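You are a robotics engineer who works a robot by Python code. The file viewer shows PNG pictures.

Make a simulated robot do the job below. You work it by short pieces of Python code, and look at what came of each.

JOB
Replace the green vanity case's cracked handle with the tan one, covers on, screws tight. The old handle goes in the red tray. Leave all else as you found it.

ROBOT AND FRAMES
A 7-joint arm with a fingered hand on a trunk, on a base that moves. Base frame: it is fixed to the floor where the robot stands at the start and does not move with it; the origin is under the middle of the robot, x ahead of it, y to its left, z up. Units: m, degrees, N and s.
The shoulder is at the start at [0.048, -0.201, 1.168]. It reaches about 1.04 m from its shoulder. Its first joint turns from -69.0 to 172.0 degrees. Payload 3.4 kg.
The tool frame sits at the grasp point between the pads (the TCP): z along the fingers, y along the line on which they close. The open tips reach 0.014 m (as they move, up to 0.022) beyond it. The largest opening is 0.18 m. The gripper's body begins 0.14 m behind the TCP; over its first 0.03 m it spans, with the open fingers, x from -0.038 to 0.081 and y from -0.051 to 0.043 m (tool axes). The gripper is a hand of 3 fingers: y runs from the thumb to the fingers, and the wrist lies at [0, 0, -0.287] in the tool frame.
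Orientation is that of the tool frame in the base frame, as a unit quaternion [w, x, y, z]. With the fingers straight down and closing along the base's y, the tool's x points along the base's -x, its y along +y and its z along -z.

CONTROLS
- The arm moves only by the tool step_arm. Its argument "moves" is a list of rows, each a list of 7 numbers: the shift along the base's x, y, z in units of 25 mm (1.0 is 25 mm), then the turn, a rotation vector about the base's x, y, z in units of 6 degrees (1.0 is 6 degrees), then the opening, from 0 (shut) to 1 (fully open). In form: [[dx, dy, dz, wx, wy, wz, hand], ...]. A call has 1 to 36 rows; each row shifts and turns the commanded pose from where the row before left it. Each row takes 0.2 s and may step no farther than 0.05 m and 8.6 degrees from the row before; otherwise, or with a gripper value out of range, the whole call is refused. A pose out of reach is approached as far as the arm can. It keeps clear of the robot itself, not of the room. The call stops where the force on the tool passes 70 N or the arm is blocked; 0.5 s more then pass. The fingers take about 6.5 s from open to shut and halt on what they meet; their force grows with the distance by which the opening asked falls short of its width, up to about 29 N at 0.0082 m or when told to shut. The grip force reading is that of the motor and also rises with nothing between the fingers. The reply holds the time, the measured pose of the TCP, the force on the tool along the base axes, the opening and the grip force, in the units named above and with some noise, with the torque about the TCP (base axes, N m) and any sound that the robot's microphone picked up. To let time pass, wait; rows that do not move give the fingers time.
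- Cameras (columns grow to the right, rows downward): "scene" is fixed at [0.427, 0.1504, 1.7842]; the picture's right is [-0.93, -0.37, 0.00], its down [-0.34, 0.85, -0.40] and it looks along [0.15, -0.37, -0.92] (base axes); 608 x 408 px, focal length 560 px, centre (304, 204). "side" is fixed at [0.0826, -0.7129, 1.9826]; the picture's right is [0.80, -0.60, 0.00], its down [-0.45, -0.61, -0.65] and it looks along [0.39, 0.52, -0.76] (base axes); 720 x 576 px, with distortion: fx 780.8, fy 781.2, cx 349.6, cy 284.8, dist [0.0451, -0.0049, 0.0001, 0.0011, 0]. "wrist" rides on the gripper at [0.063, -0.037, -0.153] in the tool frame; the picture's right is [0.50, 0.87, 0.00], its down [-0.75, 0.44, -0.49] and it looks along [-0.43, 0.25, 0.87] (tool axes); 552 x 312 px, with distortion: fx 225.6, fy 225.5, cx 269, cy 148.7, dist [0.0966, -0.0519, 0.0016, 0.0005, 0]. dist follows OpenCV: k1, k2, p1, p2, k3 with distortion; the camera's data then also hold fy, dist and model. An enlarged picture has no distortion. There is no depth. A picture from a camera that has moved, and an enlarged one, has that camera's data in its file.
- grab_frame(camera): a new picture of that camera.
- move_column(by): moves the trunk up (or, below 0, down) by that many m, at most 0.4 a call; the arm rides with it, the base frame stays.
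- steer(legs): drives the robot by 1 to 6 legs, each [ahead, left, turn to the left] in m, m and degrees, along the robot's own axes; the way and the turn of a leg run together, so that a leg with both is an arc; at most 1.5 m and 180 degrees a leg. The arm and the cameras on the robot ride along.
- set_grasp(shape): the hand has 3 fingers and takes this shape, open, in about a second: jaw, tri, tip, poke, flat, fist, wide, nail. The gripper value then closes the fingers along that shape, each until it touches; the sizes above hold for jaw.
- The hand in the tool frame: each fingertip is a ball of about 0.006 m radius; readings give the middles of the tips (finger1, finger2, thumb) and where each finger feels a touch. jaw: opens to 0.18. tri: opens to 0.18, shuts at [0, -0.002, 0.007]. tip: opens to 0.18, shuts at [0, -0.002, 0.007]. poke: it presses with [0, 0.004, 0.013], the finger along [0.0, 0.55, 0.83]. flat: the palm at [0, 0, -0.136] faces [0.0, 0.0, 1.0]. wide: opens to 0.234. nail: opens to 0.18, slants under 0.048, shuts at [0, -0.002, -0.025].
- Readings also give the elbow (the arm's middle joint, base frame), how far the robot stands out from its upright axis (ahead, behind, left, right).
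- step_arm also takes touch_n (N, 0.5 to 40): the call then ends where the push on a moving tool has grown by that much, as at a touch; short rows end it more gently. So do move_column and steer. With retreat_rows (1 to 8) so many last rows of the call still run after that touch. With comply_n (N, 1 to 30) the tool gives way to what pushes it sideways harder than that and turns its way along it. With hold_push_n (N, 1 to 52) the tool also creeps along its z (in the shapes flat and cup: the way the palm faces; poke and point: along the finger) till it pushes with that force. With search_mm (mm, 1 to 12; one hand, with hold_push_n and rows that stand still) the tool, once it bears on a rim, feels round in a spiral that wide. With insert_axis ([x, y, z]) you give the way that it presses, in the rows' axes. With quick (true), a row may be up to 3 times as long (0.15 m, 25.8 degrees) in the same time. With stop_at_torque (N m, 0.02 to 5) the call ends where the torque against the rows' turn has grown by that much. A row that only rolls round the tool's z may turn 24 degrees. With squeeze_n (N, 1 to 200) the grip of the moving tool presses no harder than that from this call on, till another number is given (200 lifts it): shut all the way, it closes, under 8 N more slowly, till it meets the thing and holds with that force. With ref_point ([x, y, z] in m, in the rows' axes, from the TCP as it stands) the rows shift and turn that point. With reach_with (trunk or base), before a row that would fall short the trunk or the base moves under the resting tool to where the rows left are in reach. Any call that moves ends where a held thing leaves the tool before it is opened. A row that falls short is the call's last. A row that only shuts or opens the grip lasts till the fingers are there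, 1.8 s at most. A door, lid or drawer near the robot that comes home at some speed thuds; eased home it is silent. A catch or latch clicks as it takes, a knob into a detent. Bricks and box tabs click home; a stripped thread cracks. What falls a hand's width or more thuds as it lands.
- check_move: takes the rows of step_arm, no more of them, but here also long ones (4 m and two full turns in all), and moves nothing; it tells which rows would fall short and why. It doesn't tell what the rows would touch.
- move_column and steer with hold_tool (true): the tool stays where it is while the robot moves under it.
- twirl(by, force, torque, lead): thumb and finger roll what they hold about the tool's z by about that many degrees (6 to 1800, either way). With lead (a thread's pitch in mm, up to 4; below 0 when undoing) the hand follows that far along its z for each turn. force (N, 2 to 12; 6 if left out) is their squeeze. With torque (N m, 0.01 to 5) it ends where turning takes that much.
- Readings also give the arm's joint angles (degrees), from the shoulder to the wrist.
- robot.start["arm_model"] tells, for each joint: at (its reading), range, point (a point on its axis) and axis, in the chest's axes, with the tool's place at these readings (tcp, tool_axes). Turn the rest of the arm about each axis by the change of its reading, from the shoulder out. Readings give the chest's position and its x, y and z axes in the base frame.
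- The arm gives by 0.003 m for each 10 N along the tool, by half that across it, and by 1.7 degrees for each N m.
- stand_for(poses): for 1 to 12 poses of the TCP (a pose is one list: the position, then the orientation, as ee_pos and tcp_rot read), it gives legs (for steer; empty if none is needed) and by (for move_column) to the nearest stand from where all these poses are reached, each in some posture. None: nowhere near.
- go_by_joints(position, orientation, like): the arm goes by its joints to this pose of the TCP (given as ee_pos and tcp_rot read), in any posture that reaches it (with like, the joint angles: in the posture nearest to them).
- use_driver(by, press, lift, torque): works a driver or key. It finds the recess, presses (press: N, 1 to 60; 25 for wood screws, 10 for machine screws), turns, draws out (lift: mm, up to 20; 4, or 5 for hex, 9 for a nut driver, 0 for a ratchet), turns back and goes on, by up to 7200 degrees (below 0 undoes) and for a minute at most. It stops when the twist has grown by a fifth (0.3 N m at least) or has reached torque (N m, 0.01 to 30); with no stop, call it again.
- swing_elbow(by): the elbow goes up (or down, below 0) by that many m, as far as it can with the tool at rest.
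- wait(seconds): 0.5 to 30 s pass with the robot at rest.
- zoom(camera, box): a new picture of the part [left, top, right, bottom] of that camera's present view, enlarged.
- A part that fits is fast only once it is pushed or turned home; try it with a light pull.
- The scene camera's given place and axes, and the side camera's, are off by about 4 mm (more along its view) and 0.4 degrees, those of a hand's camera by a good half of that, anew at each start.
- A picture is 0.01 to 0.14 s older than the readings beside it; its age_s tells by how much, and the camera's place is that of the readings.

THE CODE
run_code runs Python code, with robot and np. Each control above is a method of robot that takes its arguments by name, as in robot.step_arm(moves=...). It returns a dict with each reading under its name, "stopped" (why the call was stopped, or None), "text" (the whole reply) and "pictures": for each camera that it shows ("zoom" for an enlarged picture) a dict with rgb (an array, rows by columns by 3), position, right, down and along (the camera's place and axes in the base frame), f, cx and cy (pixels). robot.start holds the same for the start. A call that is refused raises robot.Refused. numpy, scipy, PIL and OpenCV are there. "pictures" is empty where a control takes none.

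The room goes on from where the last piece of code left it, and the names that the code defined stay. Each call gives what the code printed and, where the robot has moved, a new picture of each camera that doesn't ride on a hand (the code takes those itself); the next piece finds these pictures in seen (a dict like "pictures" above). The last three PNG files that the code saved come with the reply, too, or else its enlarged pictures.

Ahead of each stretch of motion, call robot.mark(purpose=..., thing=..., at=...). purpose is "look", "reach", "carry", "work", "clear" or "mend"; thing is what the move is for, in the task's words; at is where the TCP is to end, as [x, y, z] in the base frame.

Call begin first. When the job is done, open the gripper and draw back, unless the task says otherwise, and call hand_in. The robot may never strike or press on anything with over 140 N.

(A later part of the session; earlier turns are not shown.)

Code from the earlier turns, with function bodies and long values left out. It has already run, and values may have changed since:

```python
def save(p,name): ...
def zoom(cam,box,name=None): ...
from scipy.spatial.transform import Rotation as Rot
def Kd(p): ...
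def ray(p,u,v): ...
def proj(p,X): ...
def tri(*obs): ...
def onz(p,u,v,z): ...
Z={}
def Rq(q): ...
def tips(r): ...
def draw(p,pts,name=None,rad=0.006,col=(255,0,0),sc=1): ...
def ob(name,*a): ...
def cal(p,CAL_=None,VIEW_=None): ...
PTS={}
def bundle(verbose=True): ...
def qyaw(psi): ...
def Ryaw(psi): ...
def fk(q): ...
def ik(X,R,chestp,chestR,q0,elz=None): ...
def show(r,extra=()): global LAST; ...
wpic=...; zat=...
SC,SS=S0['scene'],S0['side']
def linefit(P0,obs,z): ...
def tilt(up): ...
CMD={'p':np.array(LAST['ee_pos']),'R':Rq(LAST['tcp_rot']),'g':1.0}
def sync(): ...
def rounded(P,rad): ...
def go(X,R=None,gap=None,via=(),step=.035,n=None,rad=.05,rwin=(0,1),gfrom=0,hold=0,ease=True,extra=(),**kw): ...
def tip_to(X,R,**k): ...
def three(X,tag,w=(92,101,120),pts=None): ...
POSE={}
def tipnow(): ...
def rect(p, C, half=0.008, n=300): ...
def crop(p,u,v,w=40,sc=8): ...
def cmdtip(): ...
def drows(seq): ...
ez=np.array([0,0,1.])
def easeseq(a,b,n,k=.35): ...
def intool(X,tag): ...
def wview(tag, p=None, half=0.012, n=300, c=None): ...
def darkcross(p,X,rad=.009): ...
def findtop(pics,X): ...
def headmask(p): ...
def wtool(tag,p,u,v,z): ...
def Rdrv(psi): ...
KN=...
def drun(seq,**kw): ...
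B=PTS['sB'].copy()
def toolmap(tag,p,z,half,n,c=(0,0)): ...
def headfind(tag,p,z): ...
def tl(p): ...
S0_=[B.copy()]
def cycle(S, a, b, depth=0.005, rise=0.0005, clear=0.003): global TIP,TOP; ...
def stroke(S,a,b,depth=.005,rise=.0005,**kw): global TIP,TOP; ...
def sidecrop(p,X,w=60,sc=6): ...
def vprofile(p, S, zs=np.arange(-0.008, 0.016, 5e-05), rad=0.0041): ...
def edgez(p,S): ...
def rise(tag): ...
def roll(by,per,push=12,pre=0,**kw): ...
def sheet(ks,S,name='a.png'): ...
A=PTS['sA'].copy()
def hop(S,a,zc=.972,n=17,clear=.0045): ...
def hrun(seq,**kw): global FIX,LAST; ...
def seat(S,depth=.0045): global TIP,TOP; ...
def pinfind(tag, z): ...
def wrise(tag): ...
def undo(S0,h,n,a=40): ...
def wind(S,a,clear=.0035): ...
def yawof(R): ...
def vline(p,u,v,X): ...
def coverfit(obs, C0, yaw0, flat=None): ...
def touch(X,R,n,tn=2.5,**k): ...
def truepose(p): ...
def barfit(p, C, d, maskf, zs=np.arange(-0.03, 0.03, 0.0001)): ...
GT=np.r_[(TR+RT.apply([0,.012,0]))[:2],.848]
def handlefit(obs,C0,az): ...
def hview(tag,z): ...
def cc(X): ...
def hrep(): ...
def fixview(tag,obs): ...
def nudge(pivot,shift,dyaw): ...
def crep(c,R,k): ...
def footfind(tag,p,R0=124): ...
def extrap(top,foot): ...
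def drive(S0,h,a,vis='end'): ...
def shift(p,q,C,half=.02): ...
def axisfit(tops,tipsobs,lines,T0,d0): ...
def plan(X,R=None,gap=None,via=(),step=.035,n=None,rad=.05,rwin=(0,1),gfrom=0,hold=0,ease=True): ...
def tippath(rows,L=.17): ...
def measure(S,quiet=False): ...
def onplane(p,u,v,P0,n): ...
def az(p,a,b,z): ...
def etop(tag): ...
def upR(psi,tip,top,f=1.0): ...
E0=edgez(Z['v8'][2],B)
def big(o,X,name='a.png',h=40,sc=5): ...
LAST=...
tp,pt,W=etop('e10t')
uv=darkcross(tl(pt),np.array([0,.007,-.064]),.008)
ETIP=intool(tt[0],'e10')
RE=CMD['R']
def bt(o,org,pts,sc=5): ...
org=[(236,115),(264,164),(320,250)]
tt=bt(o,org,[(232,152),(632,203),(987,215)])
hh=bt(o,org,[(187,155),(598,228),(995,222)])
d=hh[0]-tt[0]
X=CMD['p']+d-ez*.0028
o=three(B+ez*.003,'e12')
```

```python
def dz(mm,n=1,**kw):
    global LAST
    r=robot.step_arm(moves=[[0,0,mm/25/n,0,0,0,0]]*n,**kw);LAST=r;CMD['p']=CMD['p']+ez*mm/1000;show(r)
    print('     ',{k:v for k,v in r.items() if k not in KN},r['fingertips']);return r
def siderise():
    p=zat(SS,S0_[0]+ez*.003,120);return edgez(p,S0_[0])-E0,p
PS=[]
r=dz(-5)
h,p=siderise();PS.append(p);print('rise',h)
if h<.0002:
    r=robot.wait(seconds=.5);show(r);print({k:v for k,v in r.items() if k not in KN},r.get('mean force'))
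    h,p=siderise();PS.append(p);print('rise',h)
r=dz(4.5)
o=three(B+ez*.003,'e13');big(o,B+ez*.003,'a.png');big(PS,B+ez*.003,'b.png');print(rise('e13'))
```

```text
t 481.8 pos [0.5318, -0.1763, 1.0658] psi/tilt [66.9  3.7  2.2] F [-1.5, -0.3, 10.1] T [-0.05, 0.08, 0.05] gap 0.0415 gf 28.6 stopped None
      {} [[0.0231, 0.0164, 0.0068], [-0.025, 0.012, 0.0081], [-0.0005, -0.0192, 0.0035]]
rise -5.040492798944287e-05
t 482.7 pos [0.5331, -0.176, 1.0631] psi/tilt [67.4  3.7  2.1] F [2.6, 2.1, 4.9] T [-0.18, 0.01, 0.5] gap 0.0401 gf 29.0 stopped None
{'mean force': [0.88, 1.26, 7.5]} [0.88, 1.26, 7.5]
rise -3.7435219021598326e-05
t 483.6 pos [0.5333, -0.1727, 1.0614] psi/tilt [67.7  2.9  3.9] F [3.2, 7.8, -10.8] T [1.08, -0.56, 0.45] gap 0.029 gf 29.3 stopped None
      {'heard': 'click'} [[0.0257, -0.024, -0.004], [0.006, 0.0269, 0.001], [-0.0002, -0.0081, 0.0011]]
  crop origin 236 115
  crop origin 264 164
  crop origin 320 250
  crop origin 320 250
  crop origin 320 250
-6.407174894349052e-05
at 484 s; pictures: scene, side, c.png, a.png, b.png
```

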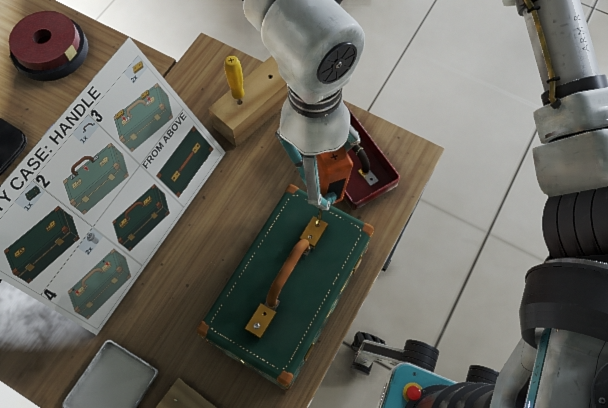

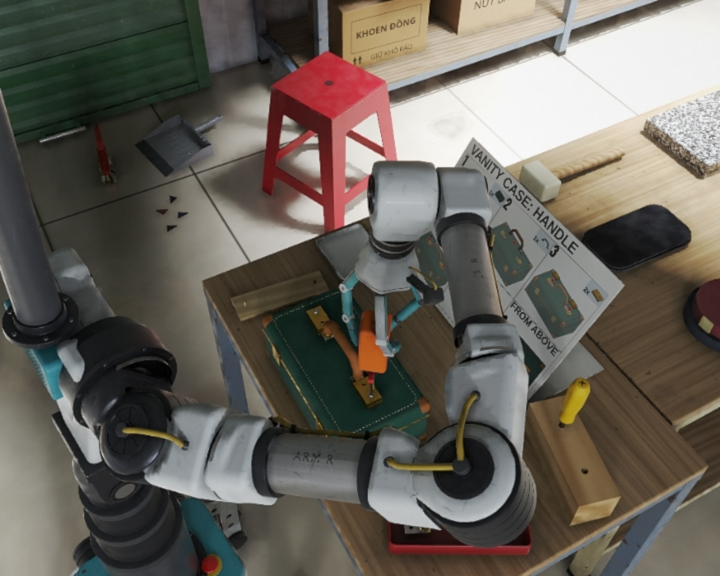

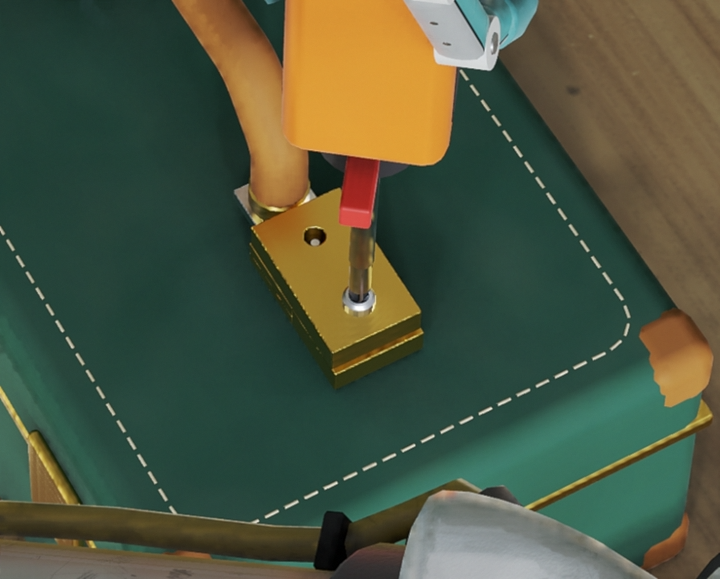

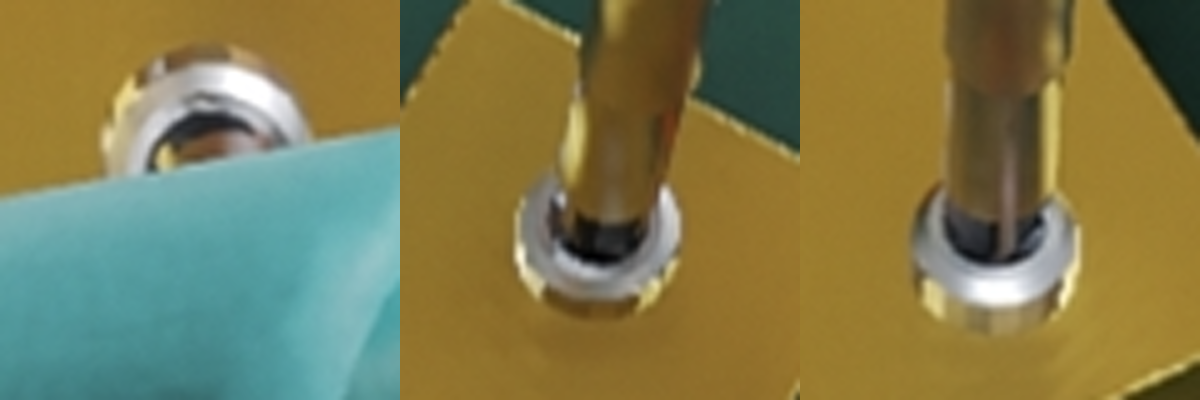

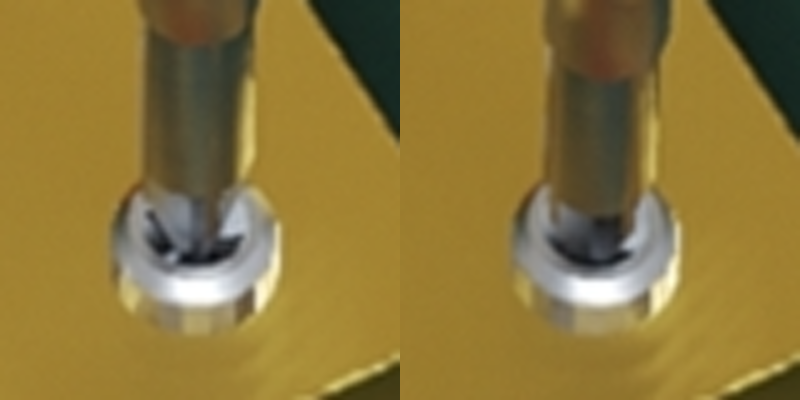

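```python
print(LAST['text'])
W=wpic('e14');POSE['e14']=(np.array(LAST['ee_pos']),Rq(LAST['tcp_rot']));P_,R_=POSE['e14'];print(truepose(W)[0])
pw=zat(W,P_+R_.apply([0,0.0,-.03]),280,'a.png');ps=zat(SC,P_+ez*.0,101,'b.png');pd=zat(SS,P_,130,'c.png')
```

```text
time_s: 483.6
ee_pos: [0.5333, -0.1727, 1.0614]
tcp_rot: [-0.002, -0.557, 0.829, 0.042]
contact_force: [3.2, 7.8, -10.8]
torque: [1.08, -0.56, 0.45]
finger_gap: 0.029
gripper_force: 29.3
shape: jaw
fingertips: [[0.0257, -0.024, -0.004], [0.006, 0.0269, 0.001], [-0.0002, -0.0081, 0.0011]]
touch: [[0.0487, 0.0001, -0.0312], [0.0066, 0.0246, 0.0011], [0.0027, -0.0078, 0.0054]]
joint angles: [128.1, 56.4, -102.5, 114.6, -63.3, 94.6, 80.0]
elbow: [0.383, -0.5061, 1.293]
joints allow a turn about the tool's z of: [100.0, -260.0]
trunk travel left (down, up): [-0.278, 0.264]
robot x, y, heading: [0.1285, 0.0015, -0.2]
stands out: [0.52, 0.271, 0.237, 0.584]
chest position: [0.1649, -0.0035, 1.1729]
chest axes: [[0.9953, -0.0012, -0.0964], [0.0014, 1.0, 0.0025], [0.0964, -0.0026, 0.9953]]
heard: click
[ 0.533  -0.174   1.0618]
at 484 s; pictures: a.png, b.png, c.png
```

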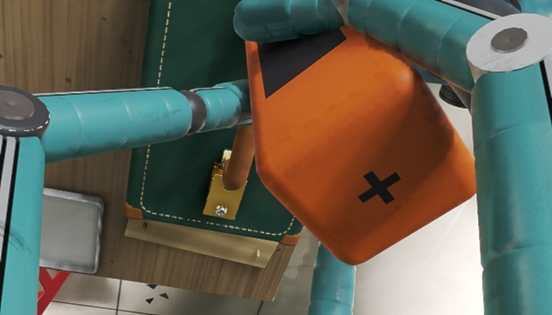

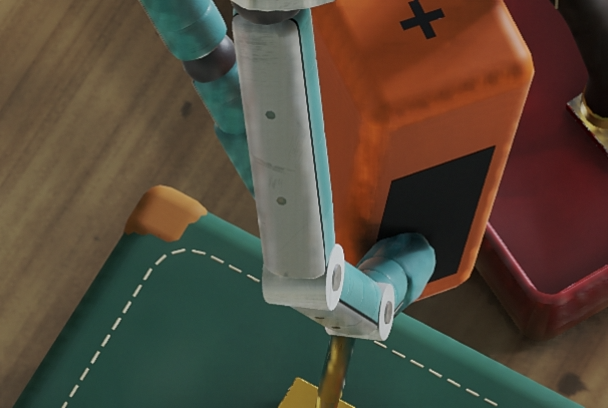

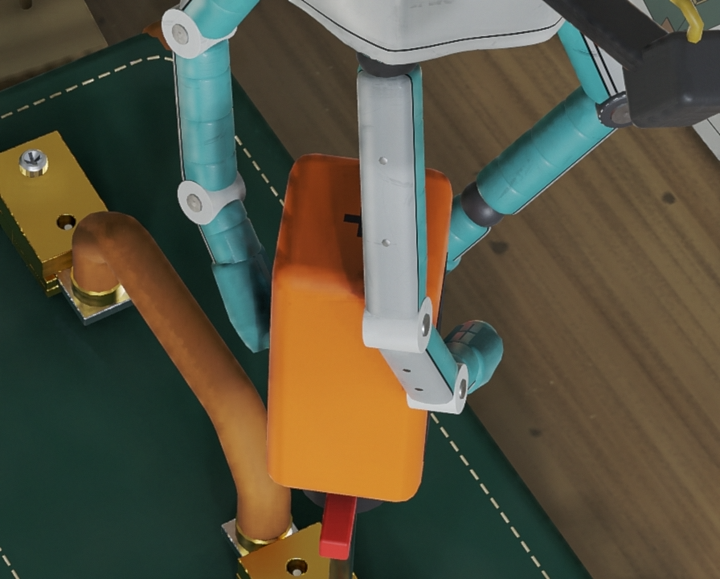

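```python
save(np.hstack([p['rgb'][0:330,200:520] for p in PS+[Z['e13'][2]]]),'a.png');print([(p.get('age_s')) for p in PS])
T3=tri((cal(pw),379,187),(cal(ps),422,19));print('top',T3,intool(T3[0],'e14'),'tip',intool(B-ez*.003,'e14'))
a=T3[0]-(B-ez*.003);print('len',np.linalg.norm(a),'lean',np.degrees(np.arctan2(np.linalg.norm(a[:2]),a[2])),np.degrees(np.arctan2(a[1],a[0])))
print(az(pw,(360,197),(399,177),T3[0][2]),az(pw,(368,174),(390,201),T3[0][2]),az(ps,(402,26),(443,12),T3[0][2]),az(ps,(415,1),(430,38),T3[0][2]))
save(W,'b.png')
print([k for k in robot.start.keys()]);print(robot.start['text'][:3000])
```

```text
[0.105, 0.092]
top (array([ 0.5152, -0.1954,  1.1275]), array([0.0003, 0.0003])) [ 0.025   0.0129 -0.0665] tip [ 0.0139 -0.0065  0.1526]
len 0.2202518550747679 lean 5.440134326801481 -122.27719050762468
(np.float64(-137.95148231243675), np.float64(0.009886410700397204)) (np.float64(134.13974102360595), np.float64(0.010037640314172045)) (np.float64(-137.46832828561992), np.float64(0.009808056149125863)) (np.float64(130.18429902667683), np.float64(0.00975760907684475))
['stopped', 'text', 'time_s', 'ee_pos', 'tcp_rot', 'contact_force', 'torque', 'finger_gap', 'gripper_force', 'shape', 'fingertips', 'joint angles', 'elbow', 'trunk travel left (down, up)', 'robot x, y, heading', 'stands out', 'chest position', 'chest axes', 'pictures', 'arm_model']
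time_s: 0.0
ee_pos: [0.3024, -0.4131, 1.0852]
tcp_rot: [-0.001, 0.0, 1.0, 0.0]
contact_force: [-0.2, -0.4, 0.1]
torque: [0.02, -0.02, -0.02]
finger_gap: 0.1798
gripper_force: 0.1
shape: jaw
fingertips: [[0.0832, 0.0476, 0.0073], [-0.0829, 0.0478, 0.0073], [0.0005, -0.0964, 0.007]]
joint angles: [45.3, 108.9, -16.6, 117.9, -65.3, 104.1, 111.8]
elbow: [-0.0032, -0.5679, 1.2768]
trunk travel left (down, up): [-0.276, 0.266]
robot x, y, heading: [0.0014, 0.0001, -0.2]
stands out: [0.395, 0.256, 0.235, 0.654]
chest position: [0.0298, -0.0067, 1.1705]
chest axes: [[0.9954, 0.0006, -0.096], [0.0, 1.0, 0.0059], [0.0961, -0.0059, 0.9954]]
at 484 s; pictures: a.png, b.png
```

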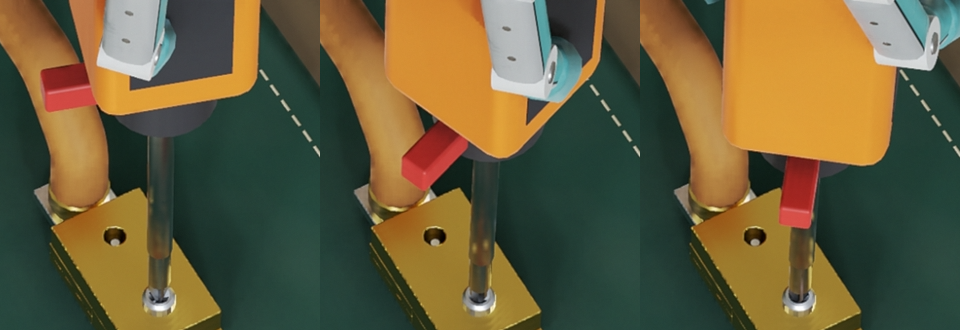

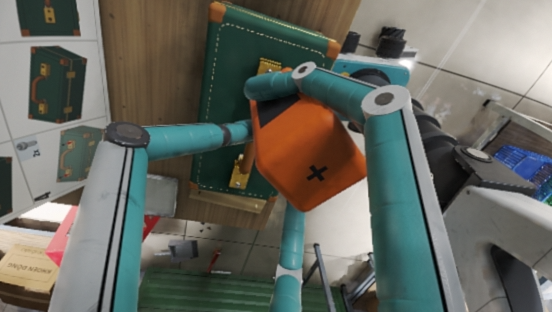

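```python
def follow(Sc,deg,n,push=2,**kw):
    global LAST
    rows=[];p=CMD['p'].copy();Rz=Rot.from_rotvec(ez*np.radians(deg/n))
    for i in range(n):
        p2=Sc+Rz.apply(p-Sc);rows.append([float(x) for x in np.r_[(p2-p)/.025,0,0,deg/n/6,0]]);p=p2;CMD['R']=Rz*CMD['R']
    r=robot.step_arm(moves=rows,hold_push_n=push,**kw);LAST=r;show(r)
    CMD['p']=np.r_[p[:2],r['ee_pos'][2]-.0003*(r['contact_force'][2]+3.5)]
    print('     ',{k:v for k,v in r.items() if k not in KN},r['fingertips'],r.get('touch'));return r
def gripviews(tag):
    W=wpic(tag);POSE[tag]=(np.array(LAST['ee_pos']),Rq(LAST['tcp_rot']));P_,R_=POSE[tag]
    Z[tag]=[zat(W,P_+R_.apply([0,0.0,-.01]),330,'a.png'),zat(SC,P_-ez*.05,130,'b.png'),zat(SS,P_-ez*.06,170,'c.png')];return Z[tag]
robot.mark(purpose='mend',thing='grip on the electric screwdriver',at=[float(x) for x in CMD['p']])
r=follow(B,28,8)
o=gripviews('e15')
```

```text
t 485.8 pos [0.5313, -0.1729, 1.0622] psi/tilt [94.7  4.   1.5] F [0.3, 4.4, -1.9] T [0.71, -0.11, -0.23] gap 0.0303 gf 29.3 stopped None
      {} [[0.0224, -0.0179, -0.0021], [-0.0013, 0.0239, 0.0029], [-0.0002, -0.0093, 0.0012]] [[0.0462, 0.0065, -0.0324], [-0.0002, 0.0226, 0.0032], [0.002, -0.0079, 0.0028]]
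at 486 s; pictures: scene, side, a.png, b.png, c.png
```

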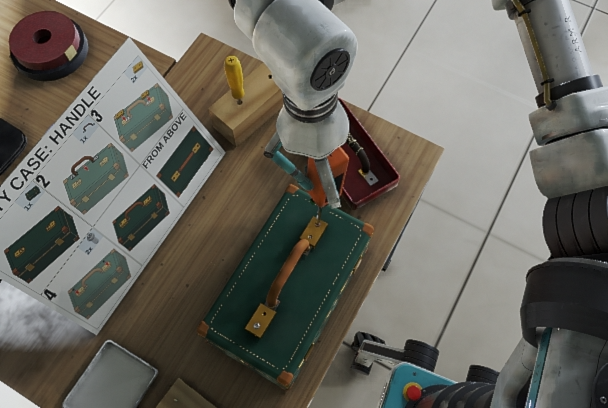

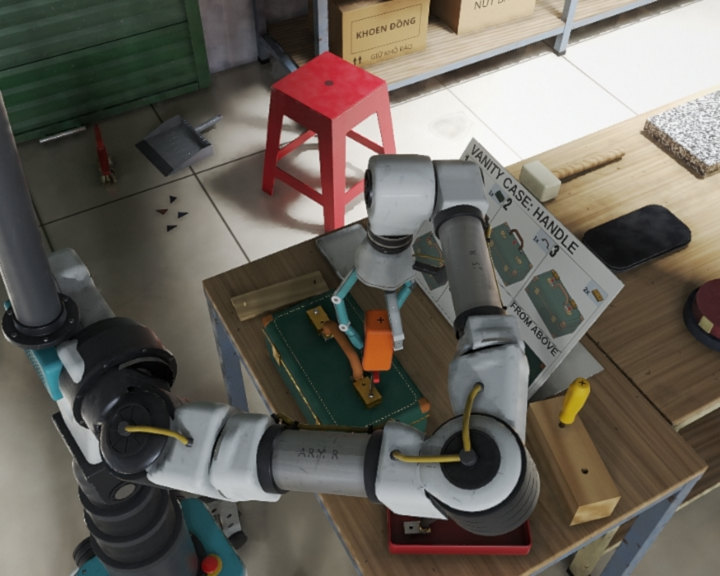

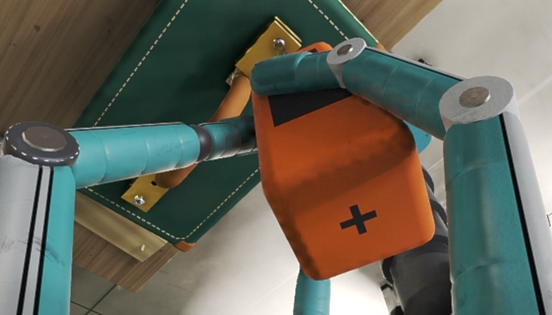

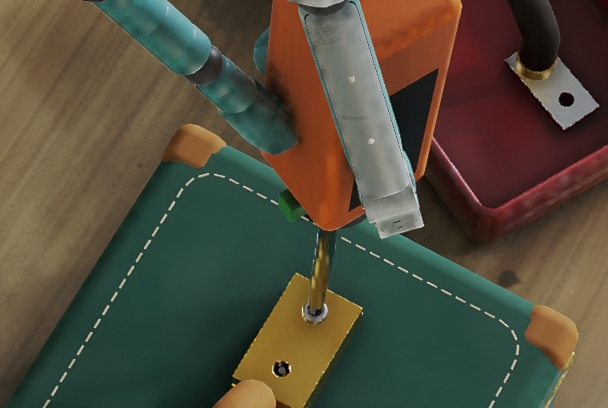

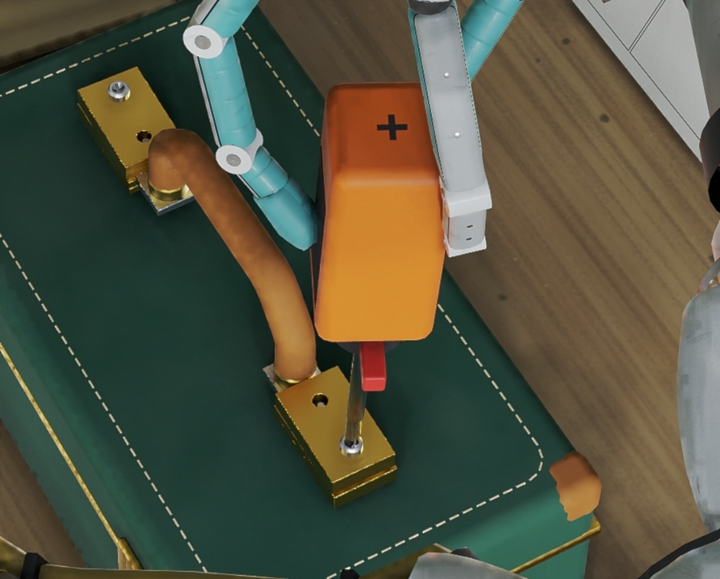

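```python
def epose(tag,guess=(.025,.013,-.0665)):
    W=wpic(tag);P_,R_=truepose(W);POSE[tag]=(P_,R_);g=np.array(guess)
    pt=zat(W,P_+R_.apply(g),140);uv=darkcross(tl(pt),g,.008)
    top=wtool(tag,pt,*uv,g[2]);Tw=P_+R_.apply(top)
    im=rect(pt,Tw,.007,140).astype(float);m=((im[...,0]-im[...,2])<35)&(im[...,0]<90)
    ii,jj=np.nonzero(m);x=-(ii-ii.mean());y=-(jj-jj.mean());yaw=np.degrees(np.angle(((x+1j*y)**4).sum()))/4
    return top,Tw,yaw,pt
top,Tw,yaw,pt=epose('e16');a=Tw-(B-ez*.003)
print(top,Tw,yaw,'len',np.linalg.norm(a),'lean',np.degrees(np.arctan2(np.linalg.norm(a[:2]),a[2])),np.degrees(np.arctan2(a[1],a[0])))
print(tri((cal(o[0]),357,219),(cal(o[2]),392,127)),'tip',intool(B-ez*.003,'e16'))
pa=zat(SS,(A+B)/2,170);draw(cal(pa),[A,B]+[PTS[k] for k in ('A1','A2','A3','B1','B2','B3','B4')],'a.png',rad=.001)
o2=three(B+ez*.003,'e16b');big([Z['e10'][2],PS[1],Z['e13'][2],o2[2]],B+ez*.003,'b.png',h=30);draw(cal(pa),[A,B]+[PTS[k] for k in ('A1','A2','A3','B1','B2','B3','B4')],'a.png',rad=.001);print(CMD)
```

```text
[ 0.0209  0.014  -0.0665] [ 0.5235 -0.1969  1.1285] -32.28174503522724 len 0.22112713109762042 lean 5.015034587585982 -98.53264078310035
(array([ 0.5229, -0.196 ,  1.1274]), array([0.0001, 0.0001])) tip [ 0.0095 -0.0055  0.1535]
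  crop origin 330 260
  crop origin 330 260
  crop origin 330 260
  crop origin 330 260
{'p': array([ 0.5296, -0.1755,  1.0617]), 'R': Rotation.from_matrix(array([[ 0.0851, -0.9936, -0.075 ],
                            [-0.9963, -0.0856,  0.0044],
                            [-0.0108,  0.0743, -0.9972]])), 'g': 0.0}
at 486 s; pictures: c.png, b.png, a.png
```

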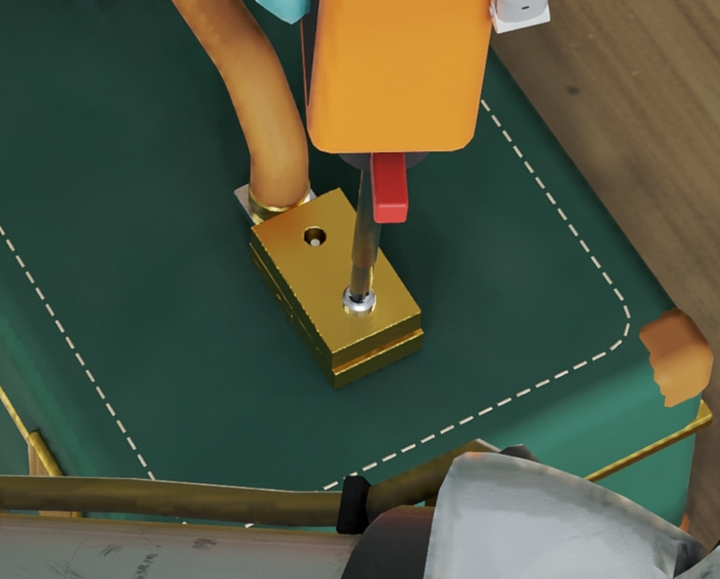

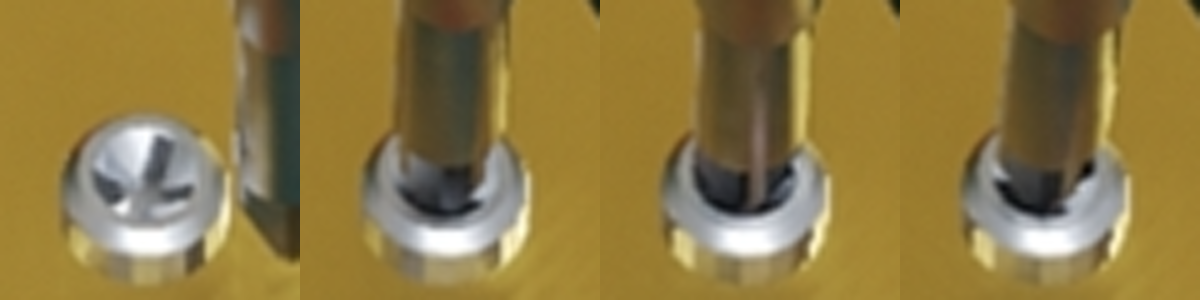

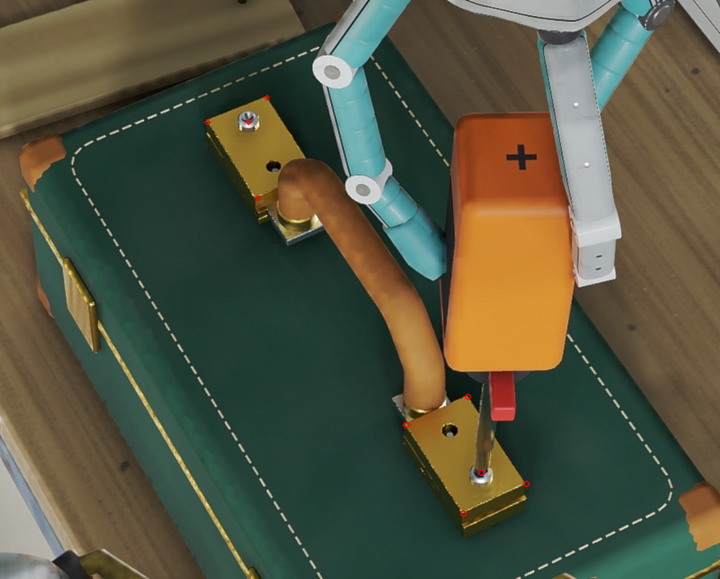

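```python
def pivot(Sc,rv,shift,n,push=4,hold=2,**kw):
    global LAST
    rows=[];p=CMD['p'].copy();rv=np.array(rv,float);dR=Rot.from_rotvec(np.radians(rv/n))
    for i in range(n):
        p2=Sc+dR.apply(p-Sc)+np.array(shift)/n;rows.append([float(x) for x in np.r_[(p2-p)/.025,rv/n/6,0]]);p=p2;CMD['R']=dR*CMD['R']
    r=robot.step_arm(moves=rows+[[0]*7]*hold,hold_push_n=push,**kw);LAST=r;show(r)
    CMD['p']=np.r_[p[:2],r['ee_pos'][2]-.0003*(r['contact_force'][2]+3.5)]
    print('     ',{k:v for k,v in r.items() if k not in KN},r['fingertips'],r.get('touch'));return r
def lean(tag,Sc,g=None):
    top,Tw,yaw,pt=epose(tag,GT[0] if g is None else g);GT[0]=top;a=Tw-(Sc-ez*.003)
    print('  top',(top*1e3).round(1),'tip',(intool(Sc-ez*.003,tag)*1e3).round(1),'yaw',round(yaw,1),'len',round(np.linalg.norm(a),4),'lean',np.degrees(np.arctan2(np.linalg.norm(a[:2]),a[2])).round(1),'az',np.degrees(np.arctan2(a[1],a[0])).round());return a
GT=[top]
robot.mark(purpose='mend',thing='right screw of the tan handle',at=[float(x) for x in CMD['p']+[0,.012,0]])
r=pivot(B-ez*.003,[-2.8,0.8,-10],[.001,.0045,0],5)
a=lean('e17',B)
o=gripviews('e17b')
```

```text
t 487.8 pos [0.535, -0.1614, 1.0611] psi/tilt [84.9  5.1 -0.6] F [1.8, 4.1, -0.2] T [0.58, -0.18, -0.04] gap 0.0299 gf 28.9 stopped None
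      {'mean force': [0.93, 3.55, 0.82]} [[0.0214, -0.0198, -0.003], [-0.0003, 0.0256, 0.0035], [0.0, -0.0094, 0.0017]] [[0.0452, 0.0048, -0.0331], [0.0019, 0.0228, 0.0018], [0.0034, -0.0066, 0.0022]]
  top [ 19.6  14.8 -66.5] tip [ 14.2  -4.7 152.8] yaw -40.5 len 0.2202 lean 0.4 az -114.0
at 488 s; pictures: scene, side, a.png, b.png, c.png
```

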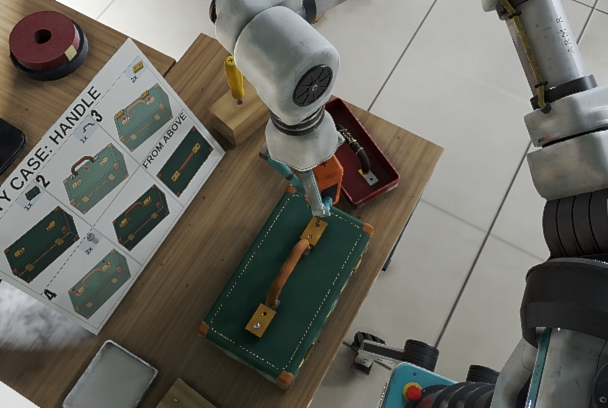

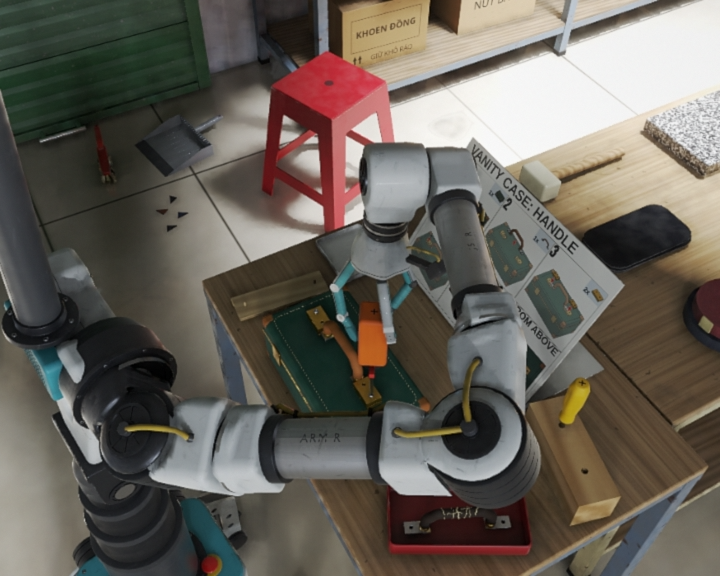

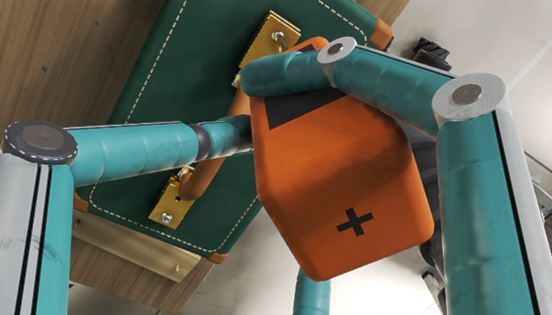

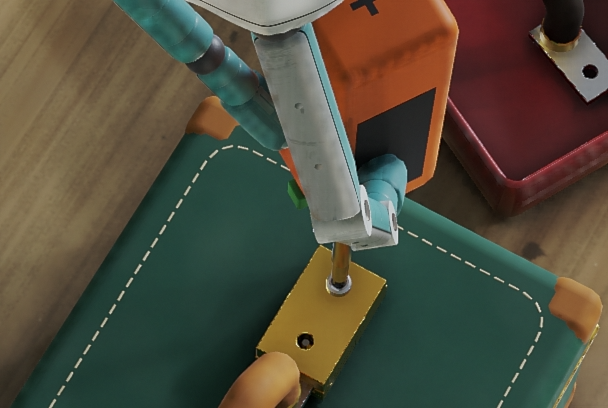

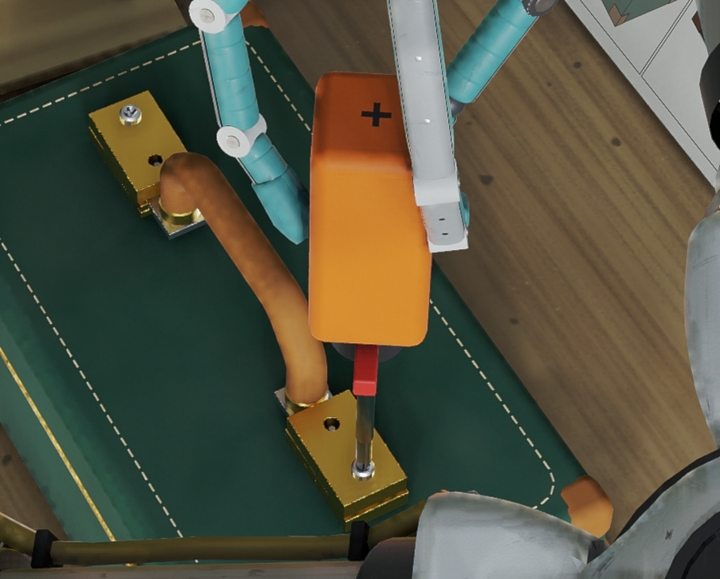

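```python
def tighten(Sc,deg,per,tq,push=6):
    global LAST
    n=int(round(abs(deg)/per));rows=[];p0=CMD['p'].copy();R0=CMD['R'];p=p0.copy();Rz=Rot.from_rotvec(ez*np.radians(deg/n));Rm0=Rq(LAST['tcp_rot'])
    for i in range(n):
        p2=Sc+Rz.apply(p-Sc);rows.append([float(x) for x in np.r_[(p2-p)/.025,0,0,deg/n/6,0]]);p=p2
    r=robot.step_arm(moves=rows,hold_push_n=push,stop_at_torque=tq);LAST=r;show(r)
    done=deg if not r['stopped'] else np.degrees((Rq(r['tcp_rot'])*Rm0.inv()).as_rotvec()[2])
    Rz=Rot.from_rotvec(ez*np.radians(done));CMD['R']=Rz*R0;p=Sc+Rz.apply(p0-Sc)
    CMD['p']=np.r_[p[:2],r['ee_pos'][2]-.0003*(r['contact_force'][2]+3.5)]
    print('     turned',round(done,1),'screw torque',stq(r,Sc),{k:v for k,v in r.items() if k not in KN},r['fingertips'],r.get('touch'));return r
def stq(r,Sc): return round(float((np.array(r['torque'])-np.cross(Sc-np.array(r['ee_pos']),r['contact_force']))[2]),2)
print(stq(LAST,B))
robot.mark(purpose='work',thing='right screw of the tan handle',at=[float(x) for x in CMD['p']])
r=tighten(B,-35,2.5,.52)
a=lean('e18',B)
o=gripviews('e18b')
```

```text
-0.03
t 491.6 pos [0.5441, -0.1687, 1.0614] psi/tilt [50.1  4.4  3. ] F [4.6, 4.4, 2.4] T [0.63, -0.5, 0.15] gap 0.0278 gf 28.4 stopped None
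     turned -35 screw torque 0.19 {} [[0.019, -0.0208, -0.0039], [0.0013, 0.0266, 0.0036], [-0.0002, -0.0078, 0.0014]] [[0.045, 0.0058, -0.0388], [0.002, 0.0239, 0.0027], [0.0037, -0.007, 0.0037]]
  top [ 19.1  16.1 -66.5] tip [ 17.1  -6.1 152.8] yaw 16.8 len 0.2204 lean 0.6 az 138.0
at 492 s; pictures: scene, side, a.png, b.png, c.png
```

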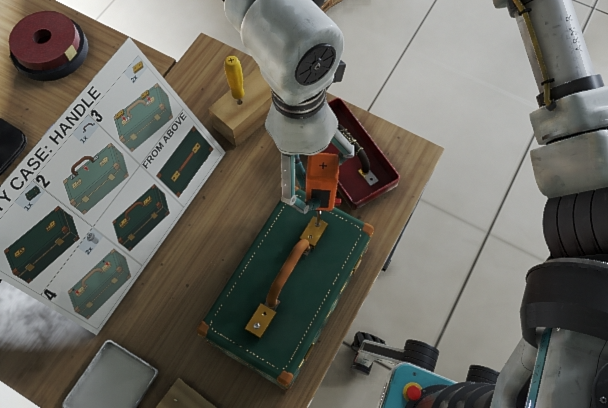

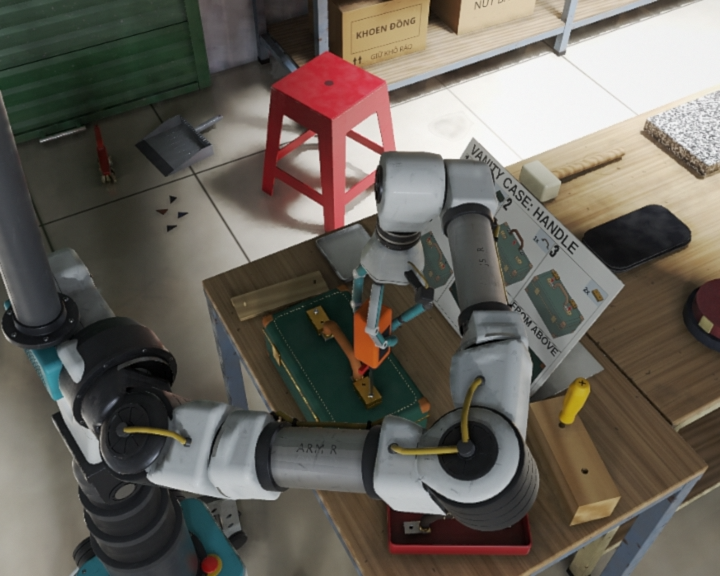

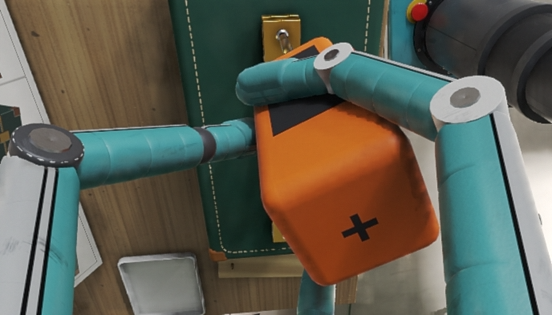

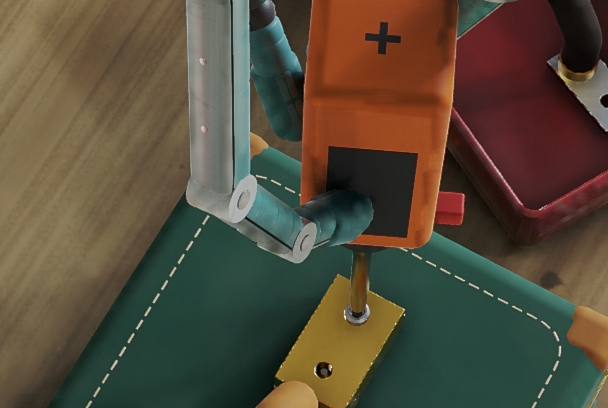

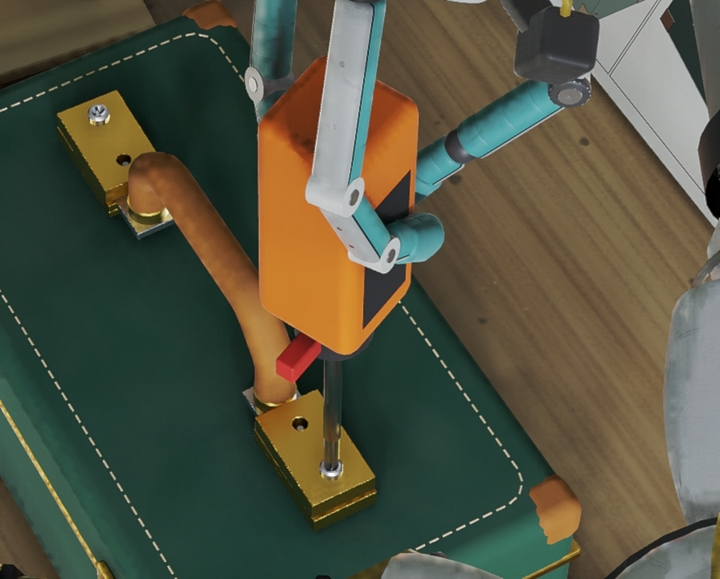

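```python
o2=three(B+ez*.003,'e18c')
big([Z['e13'][2],Z['e16b'][2],o2[2]],B+ez*.005,'a.png',h=30,sc=7)
big([Z['e13'][1],Z['e16b'][1],o2[1]],B+ez*.005,'b.png',h=30,sc=7)
big([Z['e13'][0],Z['e16b'][0],o2[0]],B+ez*.003,'c.png',h=30,sc=7)
print(rise('e18c'))
```

```text
crop origin 330 256
  crop origin 330 256
  crop origin 330 256
  crop origin 275 171
  crop origin 275 171
  crop origin 275 171
  crop origin 246 125
  crop origin 246 125
  crop origin 246 125
-0.00016497575934291487
at 492 s; pictures: a.png, b.png, c.png
```

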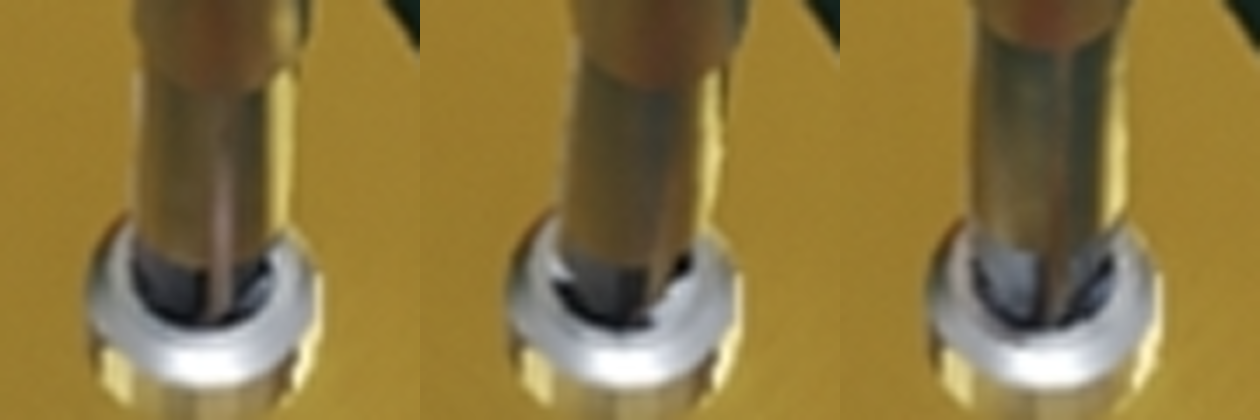

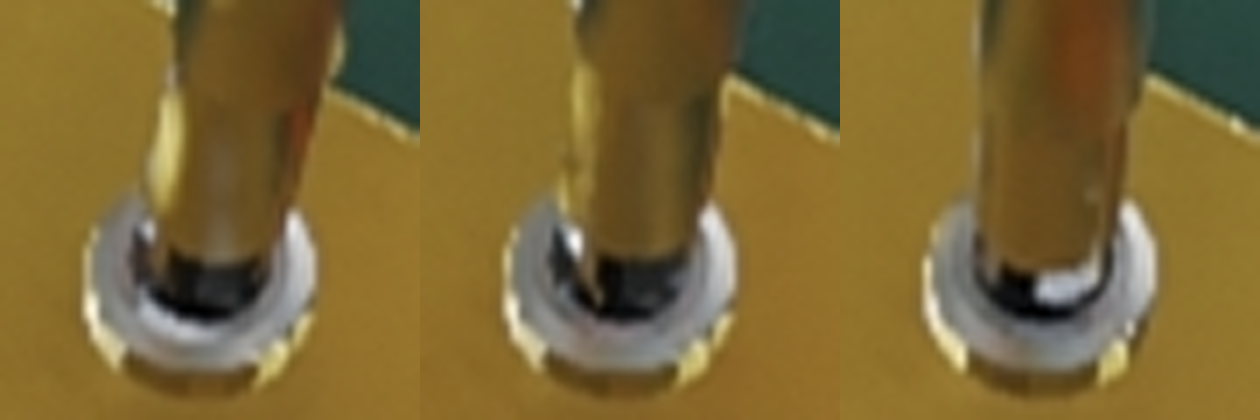

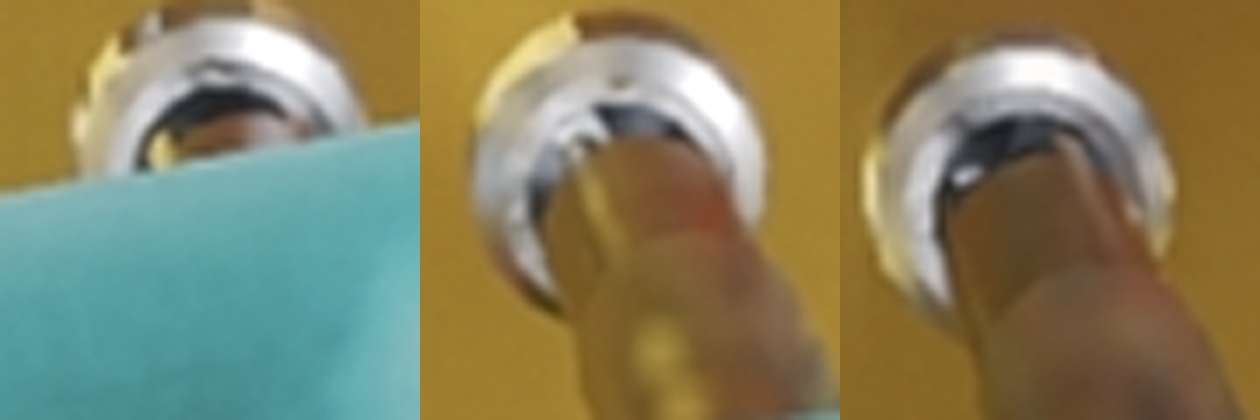

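```python
robot.mark(purpose='mend',thing='grip on the electric screwdriver',at=[float(x) for x in CMD['p']])
r=pivot(B-ez*.003,[0,0,14],[0,0,0],5,push=3,hold=2,squeeze_n=12);print(stq(r,B))
a=lean('e19',B)
o=gripviews('e19b')
```

```text
t 493.6 pos [0.5389, -0.1672, 1.0628] psi/tilt [64.2  5.4  0.6] F [1.3, 2.5, 2.8] T [0.41, -0.08, 0.18] gap 0.021 gf 12.2 stopped None
      {'mean force': [0.72, 1.3, 2.42]} [[0.0179, -0.0206, -0.0006], [-0.0021, 0.0269, 0.005], [-0.0005, -0.0071, 0.0035]] [[0.0449, 0.0097, -0.0462], [-0.0003, 0.0256, 0.004], [0.0022, -0.0039, 0.0038]]
0.2
  top [ 21.7  17.4 -66.5] tip [  9.7  -7.8 155.3] yaw 27.8 len 0.2236 lean 1.7 az -163.0
at 494 s; pictures: scene, side, a.png, b.png, c.png
```

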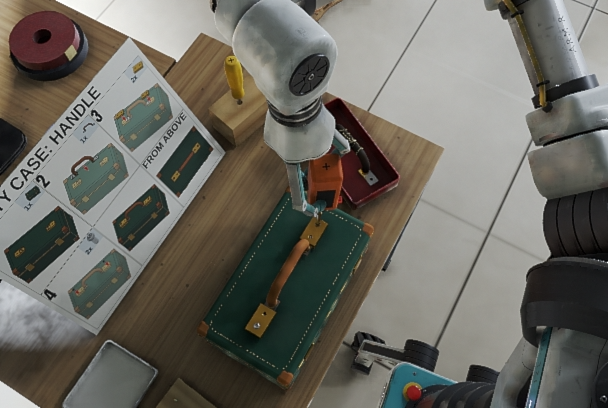

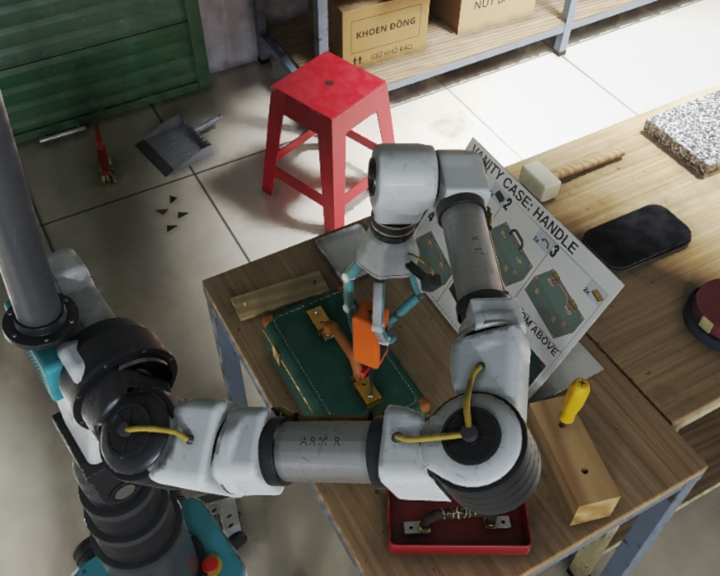

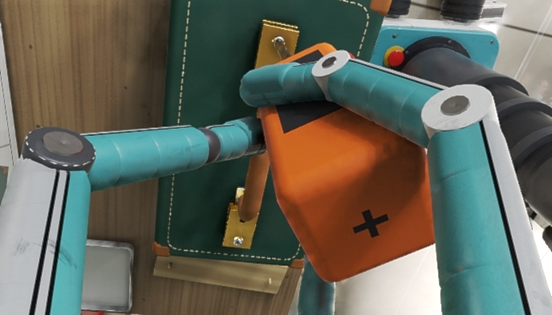

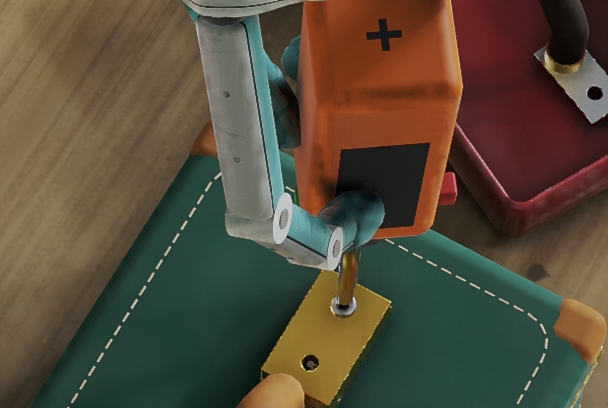

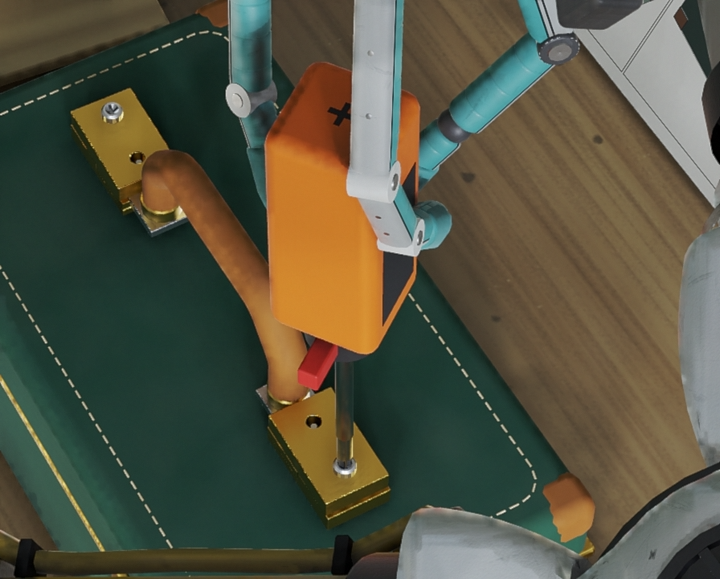

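```python
robot.mark(purpose='carry',thing='electric screwdriver to the left screw',at=[float(x) for x in CMD['p']+A-B+ez*.012])
r=dz(11,5)
a=lean('e20',B)
o=three(B+ez*.003,'e20b');big(o,B+ez*.005,'a.png');print(r.get('touch'),rise('e20b'))
pw=zat(wpic('e20c'),np.array(r['ee_pos']),330,'b.png')
```

```text
t 495.2 pos [0.539, -0.1668, 1.0676] psi/tilt [64.3  5.4  1.1] F [-1.2, 2.1, -20.4] T [0.58, -0.15, 0.34] gap 0.0172 gf 12.3 stopped None
      {} [[0.0174, -0.0181, 0.0001], [-0.0051, 0.0256, 0.0061], [0.0001, -0.0079, 0.0045]]
  top [ 21.2  16.2 -66.5] tip [ 11.1  -7.  158.8] yaw 26.9 len 0.2267 lean 1.3 az -146.0
  crop origin 237 118
  crop origin 265 161
  crop origin 320 246
[[0.0149, -0.015, 0.0016], [-0.0029, 0.0225, 0.0053], [0.0032, -0.0056, 0.005]] -0.0001837977577423286
at 495 s; pictures: scene, side, c.png, a.png, b.png
```

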